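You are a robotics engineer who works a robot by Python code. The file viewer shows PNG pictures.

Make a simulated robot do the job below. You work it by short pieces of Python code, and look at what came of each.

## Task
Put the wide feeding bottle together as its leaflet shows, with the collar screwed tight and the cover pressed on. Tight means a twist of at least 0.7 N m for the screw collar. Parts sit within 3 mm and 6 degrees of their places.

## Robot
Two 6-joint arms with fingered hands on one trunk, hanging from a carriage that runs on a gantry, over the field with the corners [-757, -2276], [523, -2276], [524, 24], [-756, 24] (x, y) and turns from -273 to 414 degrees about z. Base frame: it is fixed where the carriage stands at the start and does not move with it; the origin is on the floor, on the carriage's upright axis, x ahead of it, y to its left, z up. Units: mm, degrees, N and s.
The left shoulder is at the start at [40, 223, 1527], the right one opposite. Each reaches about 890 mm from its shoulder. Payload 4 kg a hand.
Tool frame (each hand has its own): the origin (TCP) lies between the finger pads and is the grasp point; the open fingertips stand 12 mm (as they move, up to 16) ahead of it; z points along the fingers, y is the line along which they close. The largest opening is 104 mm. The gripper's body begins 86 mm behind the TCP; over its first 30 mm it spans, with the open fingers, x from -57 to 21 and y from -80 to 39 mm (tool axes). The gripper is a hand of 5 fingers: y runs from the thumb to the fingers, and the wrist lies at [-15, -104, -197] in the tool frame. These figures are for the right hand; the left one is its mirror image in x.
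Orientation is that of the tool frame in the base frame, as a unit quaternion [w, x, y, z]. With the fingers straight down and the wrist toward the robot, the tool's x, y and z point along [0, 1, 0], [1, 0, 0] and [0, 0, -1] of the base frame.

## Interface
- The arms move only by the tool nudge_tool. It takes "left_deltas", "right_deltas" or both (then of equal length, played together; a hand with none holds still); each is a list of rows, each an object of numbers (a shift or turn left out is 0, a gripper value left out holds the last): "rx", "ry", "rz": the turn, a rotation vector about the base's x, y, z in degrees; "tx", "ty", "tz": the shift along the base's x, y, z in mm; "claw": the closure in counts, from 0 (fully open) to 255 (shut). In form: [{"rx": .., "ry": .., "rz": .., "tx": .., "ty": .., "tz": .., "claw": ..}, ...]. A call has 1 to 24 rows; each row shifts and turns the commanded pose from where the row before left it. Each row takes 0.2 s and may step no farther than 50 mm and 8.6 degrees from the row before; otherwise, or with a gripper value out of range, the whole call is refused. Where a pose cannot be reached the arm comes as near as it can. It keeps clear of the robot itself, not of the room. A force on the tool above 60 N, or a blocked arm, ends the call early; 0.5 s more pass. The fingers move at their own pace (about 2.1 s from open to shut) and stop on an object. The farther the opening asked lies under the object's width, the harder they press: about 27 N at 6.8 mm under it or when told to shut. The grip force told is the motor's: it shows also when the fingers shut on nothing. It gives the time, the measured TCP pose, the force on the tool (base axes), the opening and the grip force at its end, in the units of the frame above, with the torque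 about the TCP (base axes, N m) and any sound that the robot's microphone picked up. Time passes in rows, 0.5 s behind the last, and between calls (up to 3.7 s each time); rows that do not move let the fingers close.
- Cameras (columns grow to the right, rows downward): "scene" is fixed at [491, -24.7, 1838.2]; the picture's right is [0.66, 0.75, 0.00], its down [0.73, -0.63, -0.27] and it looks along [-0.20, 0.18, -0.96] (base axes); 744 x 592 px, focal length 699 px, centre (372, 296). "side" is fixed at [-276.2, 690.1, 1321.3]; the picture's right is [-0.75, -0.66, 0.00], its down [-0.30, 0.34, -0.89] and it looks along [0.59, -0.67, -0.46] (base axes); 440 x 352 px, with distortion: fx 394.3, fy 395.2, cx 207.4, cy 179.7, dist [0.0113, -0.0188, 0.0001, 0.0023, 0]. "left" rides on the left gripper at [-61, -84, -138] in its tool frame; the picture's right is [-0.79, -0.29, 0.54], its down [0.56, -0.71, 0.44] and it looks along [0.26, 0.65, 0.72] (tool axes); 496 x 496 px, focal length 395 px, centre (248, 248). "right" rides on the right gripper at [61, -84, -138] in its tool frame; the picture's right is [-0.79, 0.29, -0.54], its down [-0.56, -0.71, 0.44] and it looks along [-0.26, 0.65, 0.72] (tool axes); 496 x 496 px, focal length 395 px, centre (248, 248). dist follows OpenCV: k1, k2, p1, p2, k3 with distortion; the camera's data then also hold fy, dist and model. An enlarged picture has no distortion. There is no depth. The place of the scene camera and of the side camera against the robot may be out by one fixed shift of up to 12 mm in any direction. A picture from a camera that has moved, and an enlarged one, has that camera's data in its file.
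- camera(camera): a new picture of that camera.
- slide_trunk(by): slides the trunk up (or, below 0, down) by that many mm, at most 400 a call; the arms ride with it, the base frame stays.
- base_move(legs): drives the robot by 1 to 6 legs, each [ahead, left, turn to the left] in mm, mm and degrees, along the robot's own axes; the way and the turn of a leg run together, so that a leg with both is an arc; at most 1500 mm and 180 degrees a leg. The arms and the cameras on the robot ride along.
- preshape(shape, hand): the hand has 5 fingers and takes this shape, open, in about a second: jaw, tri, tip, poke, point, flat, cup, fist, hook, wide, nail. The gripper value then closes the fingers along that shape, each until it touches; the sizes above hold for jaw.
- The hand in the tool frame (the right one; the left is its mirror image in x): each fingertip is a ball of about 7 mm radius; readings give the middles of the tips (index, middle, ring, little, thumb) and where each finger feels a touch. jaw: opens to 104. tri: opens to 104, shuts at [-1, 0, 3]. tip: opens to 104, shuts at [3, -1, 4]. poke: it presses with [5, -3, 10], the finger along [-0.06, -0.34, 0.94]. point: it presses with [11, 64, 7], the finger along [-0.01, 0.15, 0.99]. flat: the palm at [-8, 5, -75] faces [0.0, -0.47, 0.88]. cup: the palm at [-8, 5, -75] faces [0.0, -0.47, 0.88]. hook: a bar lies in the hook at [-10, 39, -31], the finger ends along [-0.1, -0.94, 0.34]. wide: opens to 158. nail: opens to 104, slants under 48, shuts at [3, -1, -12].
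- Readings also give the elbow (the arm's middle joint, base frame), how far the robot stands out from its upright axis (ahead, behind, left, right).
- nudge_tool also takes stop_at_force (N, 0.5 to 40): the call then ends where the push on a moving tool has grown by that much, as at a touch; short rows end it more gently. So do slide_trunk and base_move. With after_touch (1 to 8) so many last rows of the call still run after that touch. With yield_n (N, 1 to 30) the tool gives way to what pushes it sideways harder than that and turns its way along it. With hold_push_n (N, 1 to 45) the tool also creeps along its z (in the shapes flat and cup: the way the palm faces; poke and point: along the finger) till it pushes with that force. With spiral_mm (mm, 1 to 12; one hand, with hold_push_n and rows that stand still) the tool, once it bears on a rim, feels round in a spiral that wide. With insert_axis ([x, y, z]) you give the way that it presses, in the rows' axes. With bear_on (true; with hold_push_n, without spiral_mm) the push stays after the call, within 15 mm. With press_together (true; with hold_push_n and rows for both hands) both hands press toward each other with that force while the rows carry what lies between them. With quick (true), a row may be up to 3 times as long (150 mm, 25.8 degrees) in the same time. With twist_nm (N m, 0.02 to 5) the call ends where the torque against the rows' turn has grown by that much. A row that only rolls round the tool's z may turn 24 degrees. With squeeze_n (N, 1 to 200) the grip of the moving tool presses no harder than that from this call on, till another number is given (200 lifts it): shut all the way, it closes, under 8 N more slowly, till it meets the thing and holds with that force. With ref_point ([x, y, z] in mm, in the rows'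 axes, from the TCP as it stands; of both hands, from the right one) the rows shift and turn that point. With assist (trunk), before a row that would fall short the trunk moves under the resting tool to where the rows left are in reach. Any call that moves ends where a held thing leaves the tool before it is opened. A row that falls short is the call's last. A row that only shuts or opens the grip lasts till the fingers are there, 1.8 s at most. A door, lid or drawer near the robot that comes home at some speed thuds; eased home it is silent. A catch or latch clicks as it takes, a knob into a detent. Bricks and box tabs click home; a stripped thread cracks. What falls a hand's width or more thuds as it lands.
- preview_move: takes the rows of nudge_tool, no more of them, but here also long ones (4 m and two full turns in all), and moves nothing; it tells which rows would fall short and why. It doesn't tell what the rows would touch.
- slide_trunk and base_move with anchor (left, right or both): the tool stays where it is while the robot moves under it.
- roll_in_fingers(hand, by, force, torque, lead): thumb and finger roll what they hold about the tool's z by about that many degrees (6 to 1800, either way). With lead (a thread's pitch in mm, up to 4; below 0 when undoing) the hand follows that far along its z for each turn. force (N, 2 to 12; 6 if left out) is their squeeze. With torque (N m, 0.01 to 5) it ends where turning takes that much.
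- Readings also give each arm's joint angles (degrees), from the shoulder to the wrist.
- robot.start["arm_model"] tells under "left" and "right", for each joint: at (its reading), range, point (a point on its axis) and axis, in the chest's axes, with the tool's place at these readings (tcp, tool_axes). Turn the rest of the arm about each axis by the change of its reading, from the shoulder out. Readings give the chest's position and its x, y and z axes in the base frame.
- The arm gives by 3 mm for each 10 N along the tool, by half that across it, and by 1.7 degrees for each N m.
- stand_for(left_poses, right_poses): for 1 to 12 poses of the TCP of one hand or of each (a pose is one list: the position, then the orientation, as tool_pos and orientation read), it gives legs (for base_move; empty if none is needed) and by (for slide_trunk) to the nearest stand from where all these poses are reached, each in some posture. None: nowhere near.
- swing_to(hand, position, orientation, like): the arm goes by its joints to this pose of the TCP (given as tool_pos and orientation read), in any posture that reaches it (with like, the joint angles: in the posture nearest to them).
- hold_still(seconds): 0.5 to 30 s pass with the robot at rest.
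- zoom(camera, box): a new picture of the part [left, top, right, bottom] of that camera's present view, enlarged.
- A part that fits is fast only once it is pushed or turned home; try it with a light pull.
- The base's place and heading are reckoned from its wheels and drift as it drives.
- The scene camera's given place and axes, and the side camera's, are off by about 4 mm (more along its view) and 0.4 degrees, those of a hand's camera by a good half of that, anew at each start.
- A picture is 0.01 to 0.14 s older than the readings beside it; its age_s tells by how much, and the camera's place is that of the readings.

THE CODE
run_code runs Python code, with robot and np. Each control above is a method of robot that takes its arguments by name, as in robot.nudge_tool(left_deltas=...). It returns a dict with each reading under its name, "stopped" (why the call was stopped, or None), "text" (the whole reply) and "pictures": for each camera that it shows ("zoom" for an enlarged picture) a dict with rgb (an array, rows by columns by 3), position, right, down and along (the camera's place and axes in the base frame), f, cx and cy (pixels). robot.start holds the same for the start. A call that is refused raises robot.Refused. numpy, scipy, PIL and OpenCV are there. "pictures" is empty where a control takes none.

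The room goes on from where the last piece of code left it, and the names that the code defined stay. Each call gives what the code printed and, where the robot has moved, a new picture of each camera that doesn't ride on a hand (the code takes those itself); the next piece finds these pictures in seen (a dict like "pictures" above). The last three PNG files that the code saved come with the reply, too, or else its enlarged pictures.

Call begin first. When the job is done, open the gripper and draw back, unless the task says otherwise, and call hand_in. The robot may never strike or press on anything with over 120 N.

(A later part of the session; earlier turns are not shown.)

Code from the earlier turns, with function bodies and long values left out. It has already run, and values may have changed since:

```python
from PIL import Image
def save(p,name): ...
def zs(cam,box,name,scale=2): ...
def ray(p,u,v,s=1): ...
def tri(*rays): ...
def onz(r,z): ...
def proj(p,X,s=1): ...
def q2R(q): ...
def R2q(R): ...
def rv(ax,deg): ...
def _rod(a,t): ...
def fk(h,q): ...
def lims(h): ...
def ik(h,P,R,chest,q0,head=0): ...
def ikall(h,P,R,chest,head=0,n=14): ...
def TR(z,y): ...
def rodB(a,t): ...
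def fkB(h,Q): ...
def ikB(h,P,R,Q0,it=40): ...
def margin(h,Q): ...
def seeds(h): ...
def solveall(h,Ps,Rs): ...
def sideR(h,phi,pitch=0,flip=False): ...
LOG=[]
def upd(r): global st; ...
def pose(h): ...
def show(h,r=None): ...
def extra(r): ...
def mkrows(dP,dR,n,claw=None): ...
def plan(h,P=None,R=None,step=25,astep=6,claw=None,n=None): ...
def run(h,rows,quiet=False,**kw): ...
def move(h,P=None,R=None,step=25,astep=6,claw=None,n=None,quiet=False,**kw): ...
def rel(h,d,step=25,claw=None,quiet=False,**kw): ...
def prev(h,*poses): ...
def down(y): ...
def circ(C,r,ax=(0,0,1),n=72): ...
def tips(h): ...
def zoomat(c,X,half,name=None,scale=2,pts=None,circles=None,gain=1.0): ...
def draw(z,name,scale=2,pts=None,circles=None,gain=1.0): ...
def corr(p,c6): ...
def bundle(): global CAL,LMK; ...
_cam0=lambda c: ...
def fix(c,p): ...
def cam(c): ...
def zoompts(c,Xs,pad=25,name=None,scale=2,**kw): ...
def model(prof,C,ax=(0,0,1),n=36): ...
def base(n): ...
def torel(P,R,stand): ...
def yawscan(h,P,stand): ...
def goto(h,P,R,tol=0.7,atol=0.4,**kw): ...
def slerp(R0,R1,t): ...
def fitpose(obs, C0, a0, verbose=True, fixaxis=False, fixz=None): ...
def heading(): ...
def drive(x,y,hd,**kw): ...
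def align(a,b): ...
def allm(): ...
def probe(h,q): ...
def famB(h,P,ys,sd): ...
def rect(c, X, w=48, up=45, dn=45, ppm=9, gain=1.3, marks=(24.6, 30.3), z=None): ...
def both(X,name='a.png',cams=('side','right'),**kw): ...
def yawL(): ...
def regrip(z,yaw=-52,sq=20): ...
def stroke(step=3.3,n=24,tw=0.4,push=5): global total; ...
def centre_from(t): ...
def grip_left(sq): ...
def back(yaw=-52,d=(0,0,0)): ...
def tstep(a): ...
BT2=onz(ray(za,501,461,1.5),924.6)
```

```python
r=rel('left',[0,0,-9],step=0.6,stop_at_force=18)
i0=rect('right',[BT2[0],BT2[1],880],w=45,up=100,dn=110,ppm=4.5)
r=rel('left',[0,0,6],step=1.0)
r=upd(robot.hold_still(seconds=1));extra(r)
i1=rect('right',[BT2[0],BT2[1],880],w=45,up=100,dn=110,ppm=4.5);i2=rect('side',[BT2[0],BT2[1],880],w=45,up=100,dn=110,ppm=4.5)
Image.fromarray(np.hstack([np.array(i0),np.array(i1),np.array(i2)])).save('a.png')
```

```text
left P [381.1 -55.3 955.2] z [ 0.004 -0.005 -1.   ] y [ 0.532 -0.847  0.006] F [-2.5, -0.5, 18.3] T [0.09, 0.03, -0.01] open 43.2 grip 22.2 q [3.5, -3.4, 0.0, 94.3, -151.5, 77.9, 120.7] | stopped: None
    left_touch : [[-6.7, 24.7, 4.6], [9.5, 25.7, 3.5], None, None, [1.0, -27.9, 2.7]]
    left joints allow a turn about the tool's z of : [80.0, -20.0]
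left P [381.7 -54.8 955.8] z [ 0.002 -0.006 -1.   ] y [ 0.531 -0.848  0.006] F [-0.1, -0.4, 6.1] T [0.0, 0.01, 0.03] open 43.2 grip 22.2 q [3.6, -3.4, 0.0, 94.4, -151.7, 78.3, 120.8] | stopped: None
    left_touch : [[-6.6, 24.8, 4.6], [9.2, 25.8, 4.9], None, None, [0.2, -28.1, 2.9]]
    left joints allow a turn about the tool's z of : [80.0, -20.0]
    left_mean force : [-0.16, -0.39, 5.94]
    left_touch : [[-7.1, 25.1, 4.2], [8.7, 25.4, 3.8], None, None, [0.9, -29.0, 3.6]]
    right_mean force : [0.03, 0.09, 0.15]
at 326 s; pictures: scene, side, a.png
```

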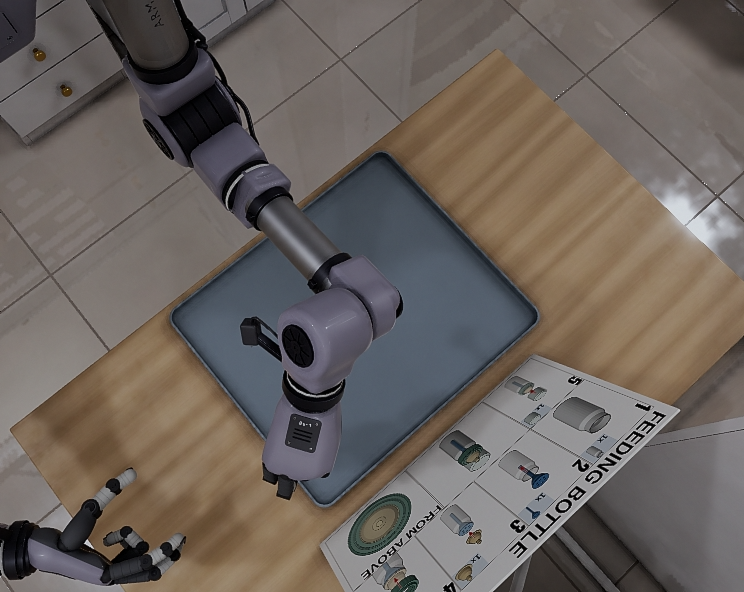

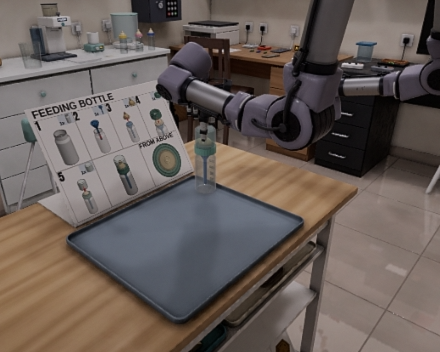

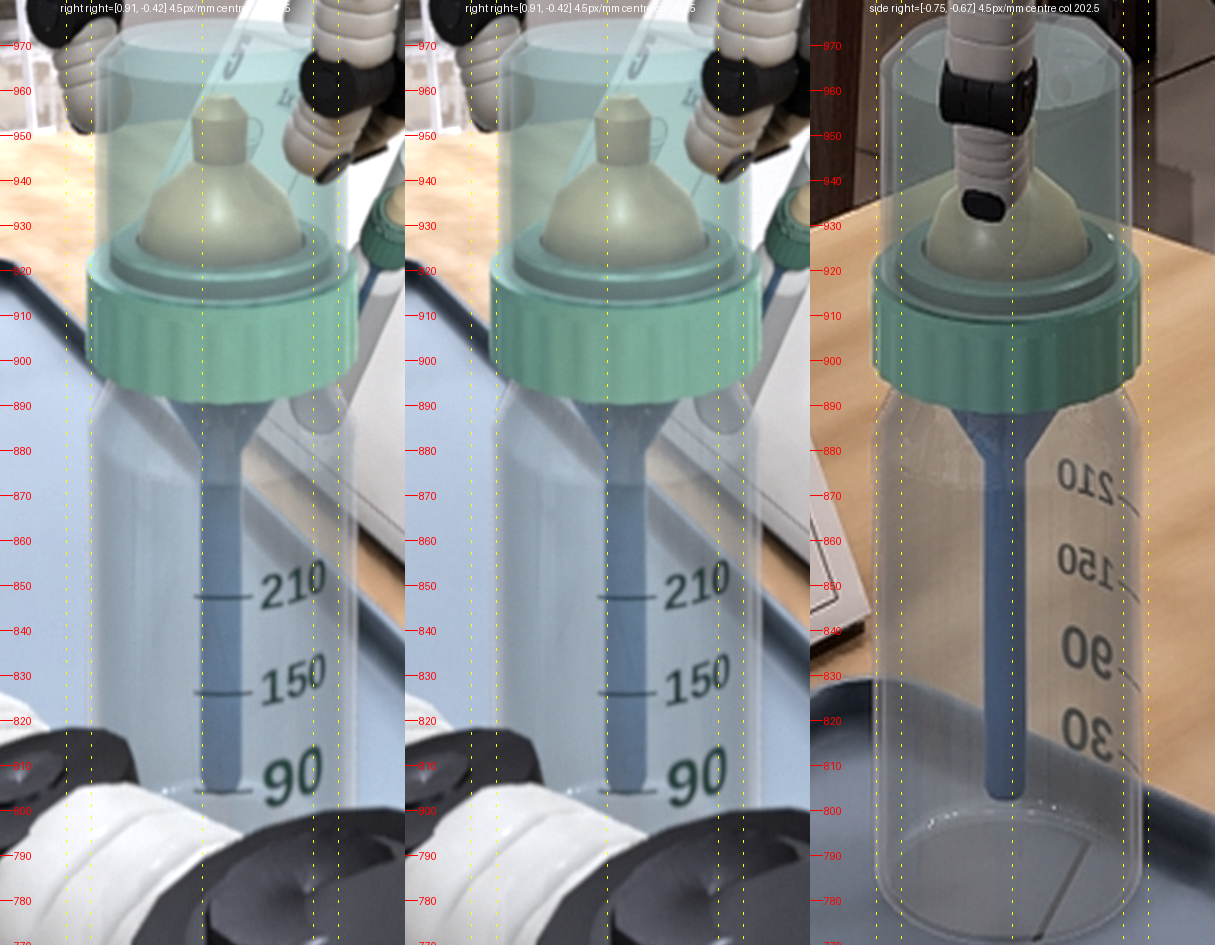

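```python
r=rel('left',[0,0,8],step=1.0)
r=upd(robot.hold_still(seconds=1));extra(r)
i1=rect('right',[BT2[0],BT2[1],880],w=45,up=100,dn=110,ppm=4.5);i2=rect('side',[BT2[0],BT2[1],880],w=45,up=100,dn=110,ppm=4.5)
Image.fromarray(np.hstack([np.array(i0),np.array(i1),np.array(i2)])).save('a.png')
```

```text
left P [380.5 -53.6 960.9] z [-0.001 -0.004 -1.   ] y [ 0.531 -0.848  0.003] F [-0.2, 0.1, -0.5] T [0.02, 0.0, 0.02] open 43.0 grip 21.9 q [3.6, -3.4, 0.0, 95.4, -151.8, 79.2, 121.4] | stopped: None
    left_touch : [[-7.2, 25.7, 3.8], [8.7, 26.2, 4.4], None, None, [1.0, -27.7, 2.7]]
    left joints allow a turn about the tool's z of : [70.0, -20.0]
    left_mean force : [0.07, -0.12, -0.89]
    left_touch : [[-7.8, 24.7, 3.8], [9.1, 26.7, 4.5], None, None, [1.6, -27.5, 3.3]]
    right_mean force : [0.31, 0.2, -0.17]
at 328 s; pictures: scene, side, a.png
```

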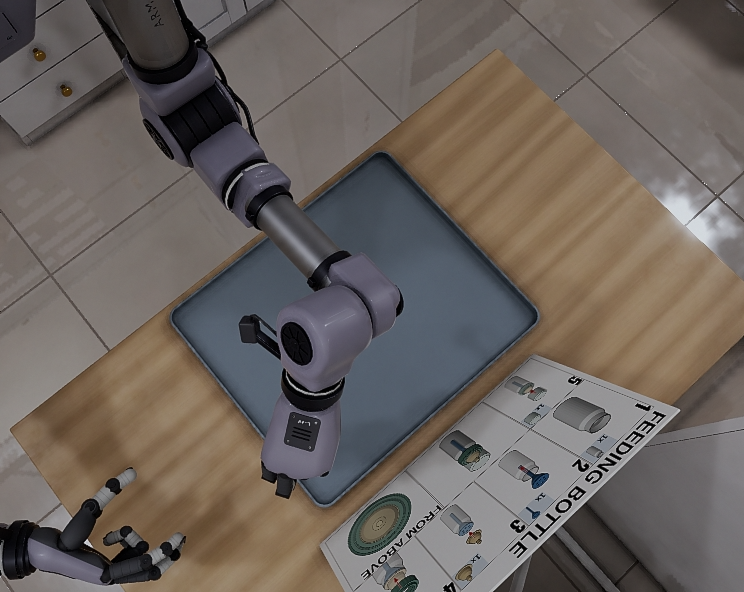

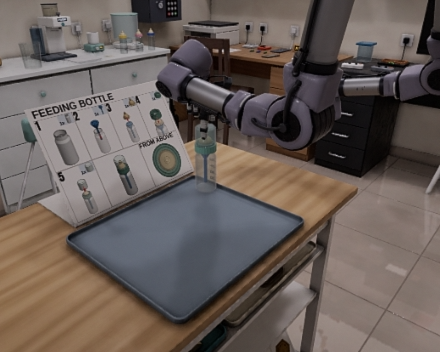

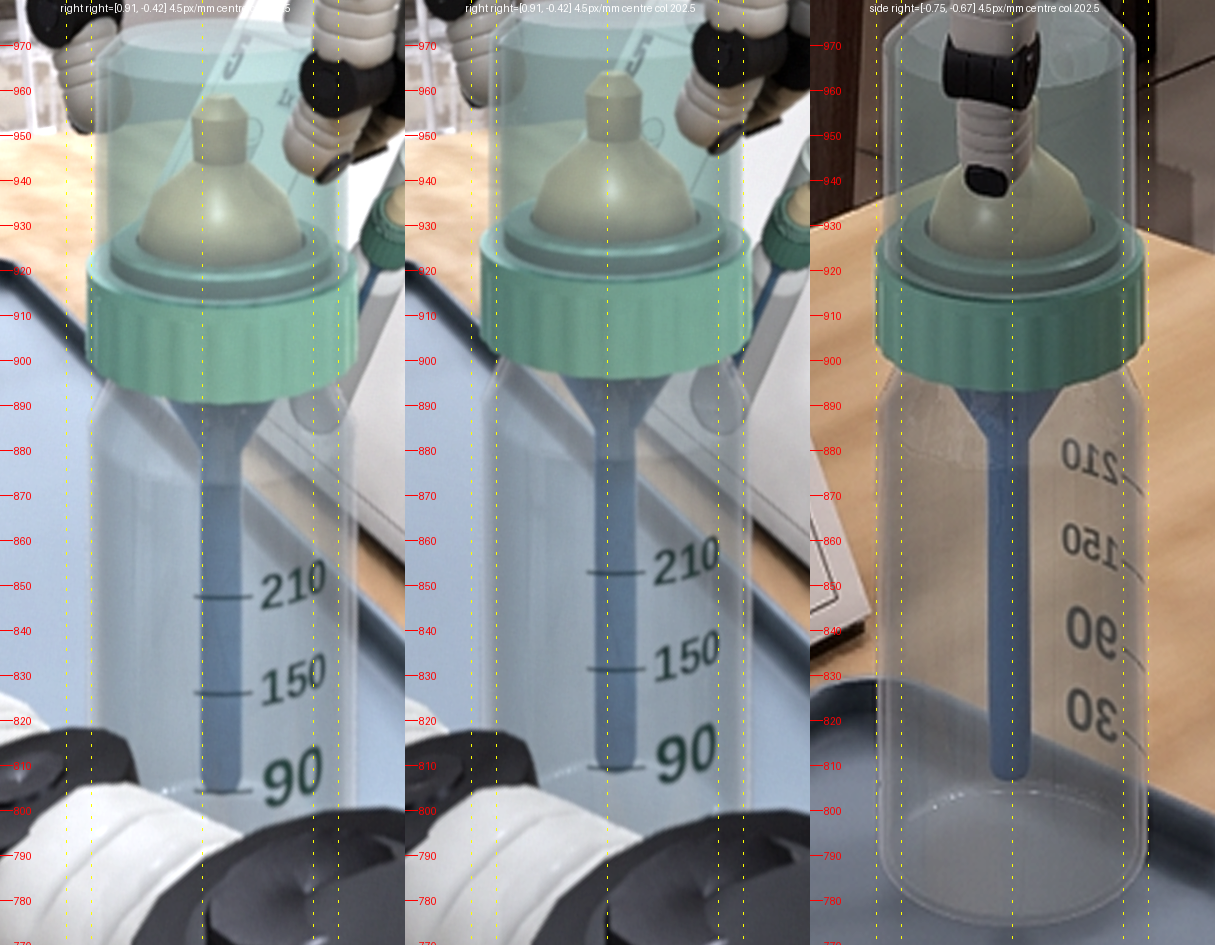

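```python
run('left',mkrows(np.array([2,9,0.]),np.array([0,0,14.]),6))
r=rel('left',[0,0,-10],step=0.7,stop_at_force=4)
run('left',[{'claw':255},{}],quiet=True,squeeze_n=5)
run('left',[{'claw':100},{},{'claw':55},{}])
move('left',pose('left')[0]+[0,0,55],down(-55),step=10,quiet=True)
move('left',[300,230,1040],down(-60),claw=0)
move('right',[320,-300,990],sideR('right',90,25),claw=0)
r=upd(robot.hold_still(seconds=2))
BT3=np.array([383,-45,880.])
i1=rect('right',BT3,w=48,up=105,dn=115,ppm=4.5);i2=rect('side',BT3,w=48,up=105,dn=115,ppm=4.5)
Image.fromarray(np.hstack([np.array(i1),np.array(i2)])).save('a.png')
za=zoompts('scene',[BT3+[0,0,50]],30,'b.png',1.5,gain=1.3)
```

```text
left P [379.7 -44.5 961.2] z [-0.003 -0.008 -1.   ] y [ 0.714 -0.7    0.003] F [-0.1, -0.3, -0.6] T [-0.03, 0.0, 0.06] open 43.0 grip 22.1 q [0.4, -3.7, 0.0, 100.1, -157.0, 74.3, 133.7] | stopped: None
    left_touch : [[-7.0, 25.0, 3.2], [9.5, 26.0, 4.4], None, None, [1.1, -28.5, 2.5]]
    left joints allow a turn about the tool's z of : [90.0, -10.0]
left P [380.4 -44.4 956.3] z [-0.004 -0.006 -1.   ] y [ 0.718 -0.696  0.001] F [-1.0, -0.6, -0.4] T [-0.01, 0.02, 0.02] open 43.0 grip 22.7 q [0.2, -3.8, 0.0, 99.4, -157.3, 73.3, 133.8] | stopped: stopped in row 11 (left hand): the force on the tool changed by as much as was asked; the commanded pose now lies on the row's line, as far along as the tool got
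    left_touch : [[-7.4, 24.6, 4.7], [8.6, 25.9, 4.7], None, None, [1.0, -28.4, 3.6]]
    left joints allow a turn about the tool's z of : [90.0, -10.0]
    stopped in row 11 (left hand) : the force on the tool changed by as much as was asked; the commanded pose now lies on the row's line, as far along as the tool got
left P [380.5 -44.4 956.3] z [-0.003 -0.008 -1.   ] y [ 0.718 -0.696  0.003] F [-0.7, -0.7, -0.2] T [0.01, 0.03, 0.01] open 80.9 grip 0.0 q [0.2, -3.8, 0.0, 99.4, -157.2, 73.2, 133.8] | stopped: None
    left_mean force : [-0.13, 0.07, 0.05]
    right_mean force : [0.02, -0.02, 0.01]
    left joints allow a turn about the tool's z of : [90.0, -10.0]
left P [ 300.8  230.3 1043. ] z [ 0.  0. -1.] y [ 0.499 -0.867  0.   ] F [0.0, 0.2, -1.3] T [-0.03, 0.02, 0.0] open 97.5 grip 0.2 q [-14.5, 58.8, 0.0, 102.1, -91.4, 60.2, 119.7] | stopped: None
    left joints allow a turn about the tool's z of : [60.0, -30.0]
right P [ 321.8 -301.   987.8] z [ 0.001  0.904 -0.427] y [ 1.    -0.003 -0.003] F [0.8, -0.8, -0.2] T [0.01, 0.05, 0.02] open 98.6 grip 0.2 q [-19.5, 28.6, 0.0, 109.8, 89.5, -43.7, 3.5] | stopped: None
    right joints allow a turn about the tool's z of : [100.0, -110.0]
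at 347 s; pictures: scene, side, a.png, b.png
```

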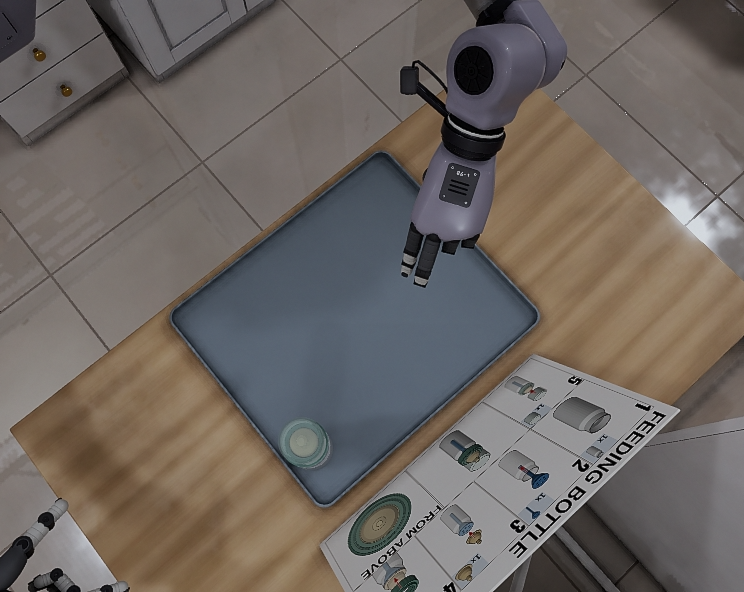

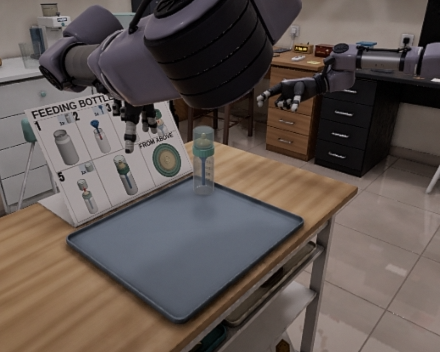

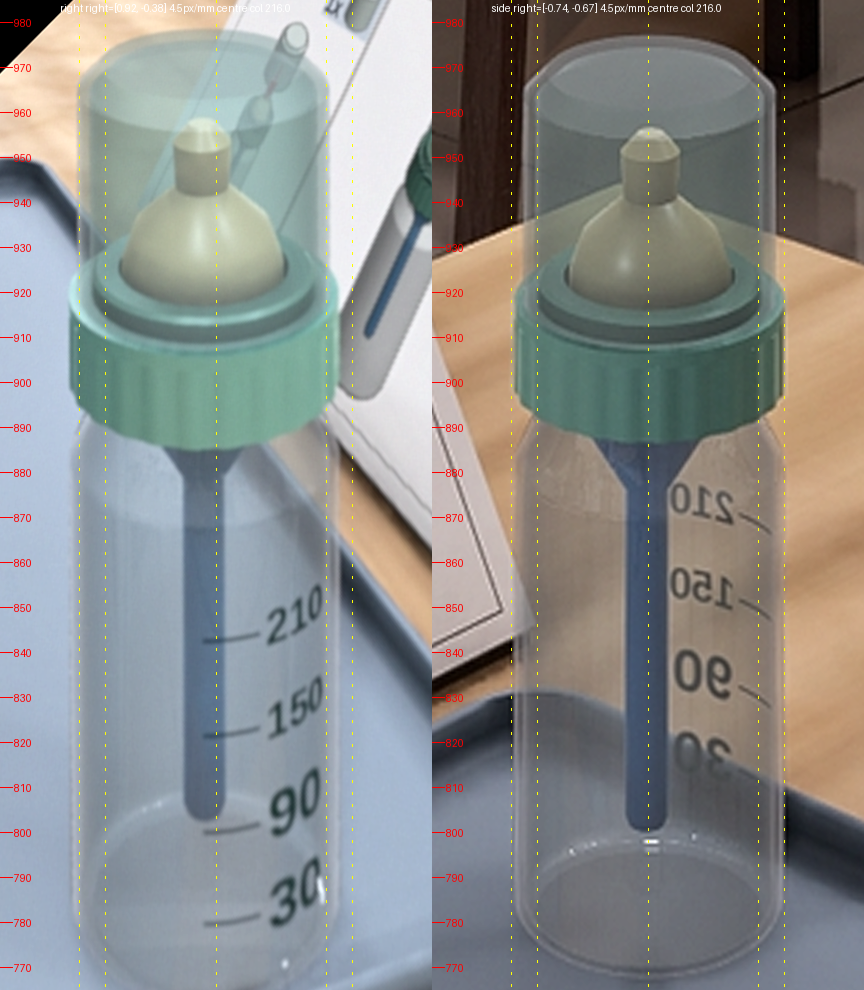

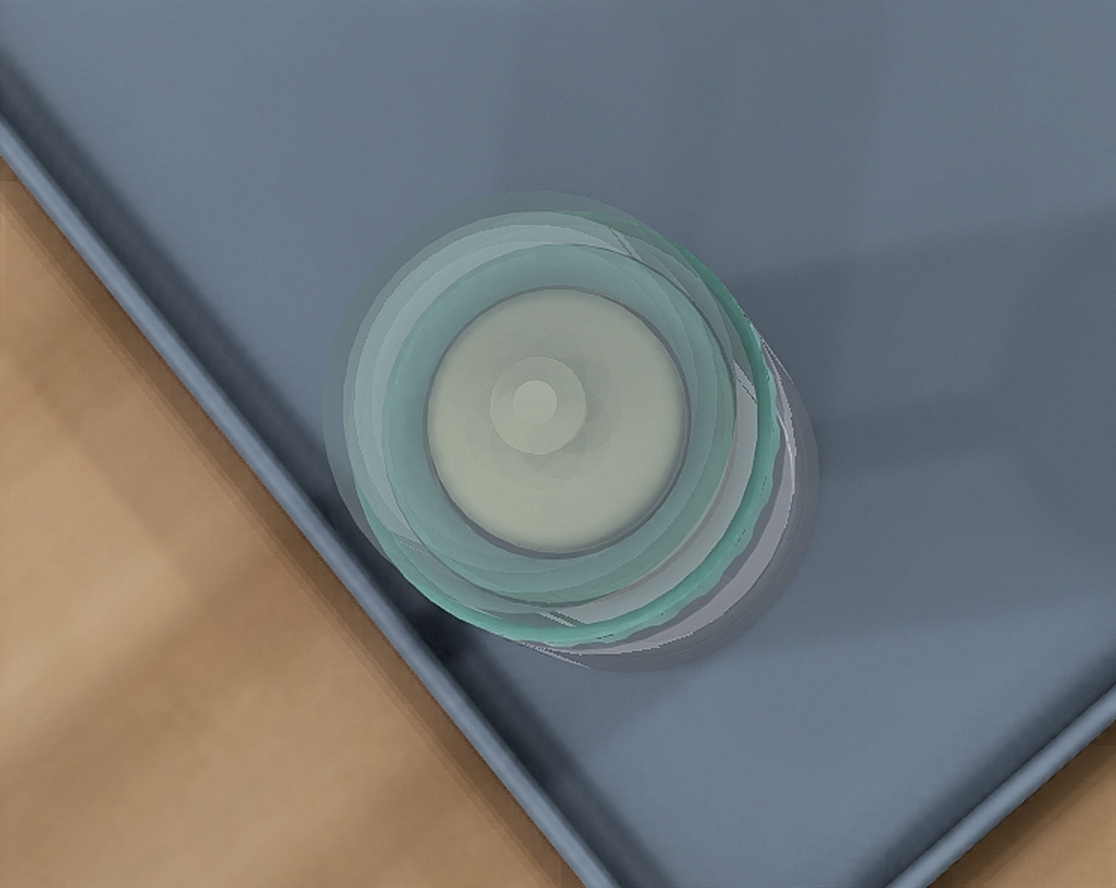

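```python
print([(l.get('t'),l['heard']) for l in LOG if 'heard' in l])
print('max force',max(np.linalg.norm(l[h+'_force']) for l in LOG for h in ('left','right') if h+'_force' in l))
print([(l.get('t'),l['stopped'][:70]) for l in LOG if l.get('stopped')])
```

```text
[(320.0, 'snap')]
max force 18.476742137076005
[(111.7, 'stopped in row 7 (left hand): the force on the tool changed by as much'), (158.2, 'stopped in row 13 (left hand): the force on the tool changed by as muc'), (250.0, 'stopped in row 19 (left hand): the torque grew by the amount asked; th'), (320.0, 'stopped in row 18 (left hand): the force on the tool changed by as muc'), (332.8, 'stopped in row 11 (left hand): the force on the tool changed by as muc')]
at 347 s; pictures: none, as the robot has not moved
```

Request:
hand_in()

```text
Handed in.
```

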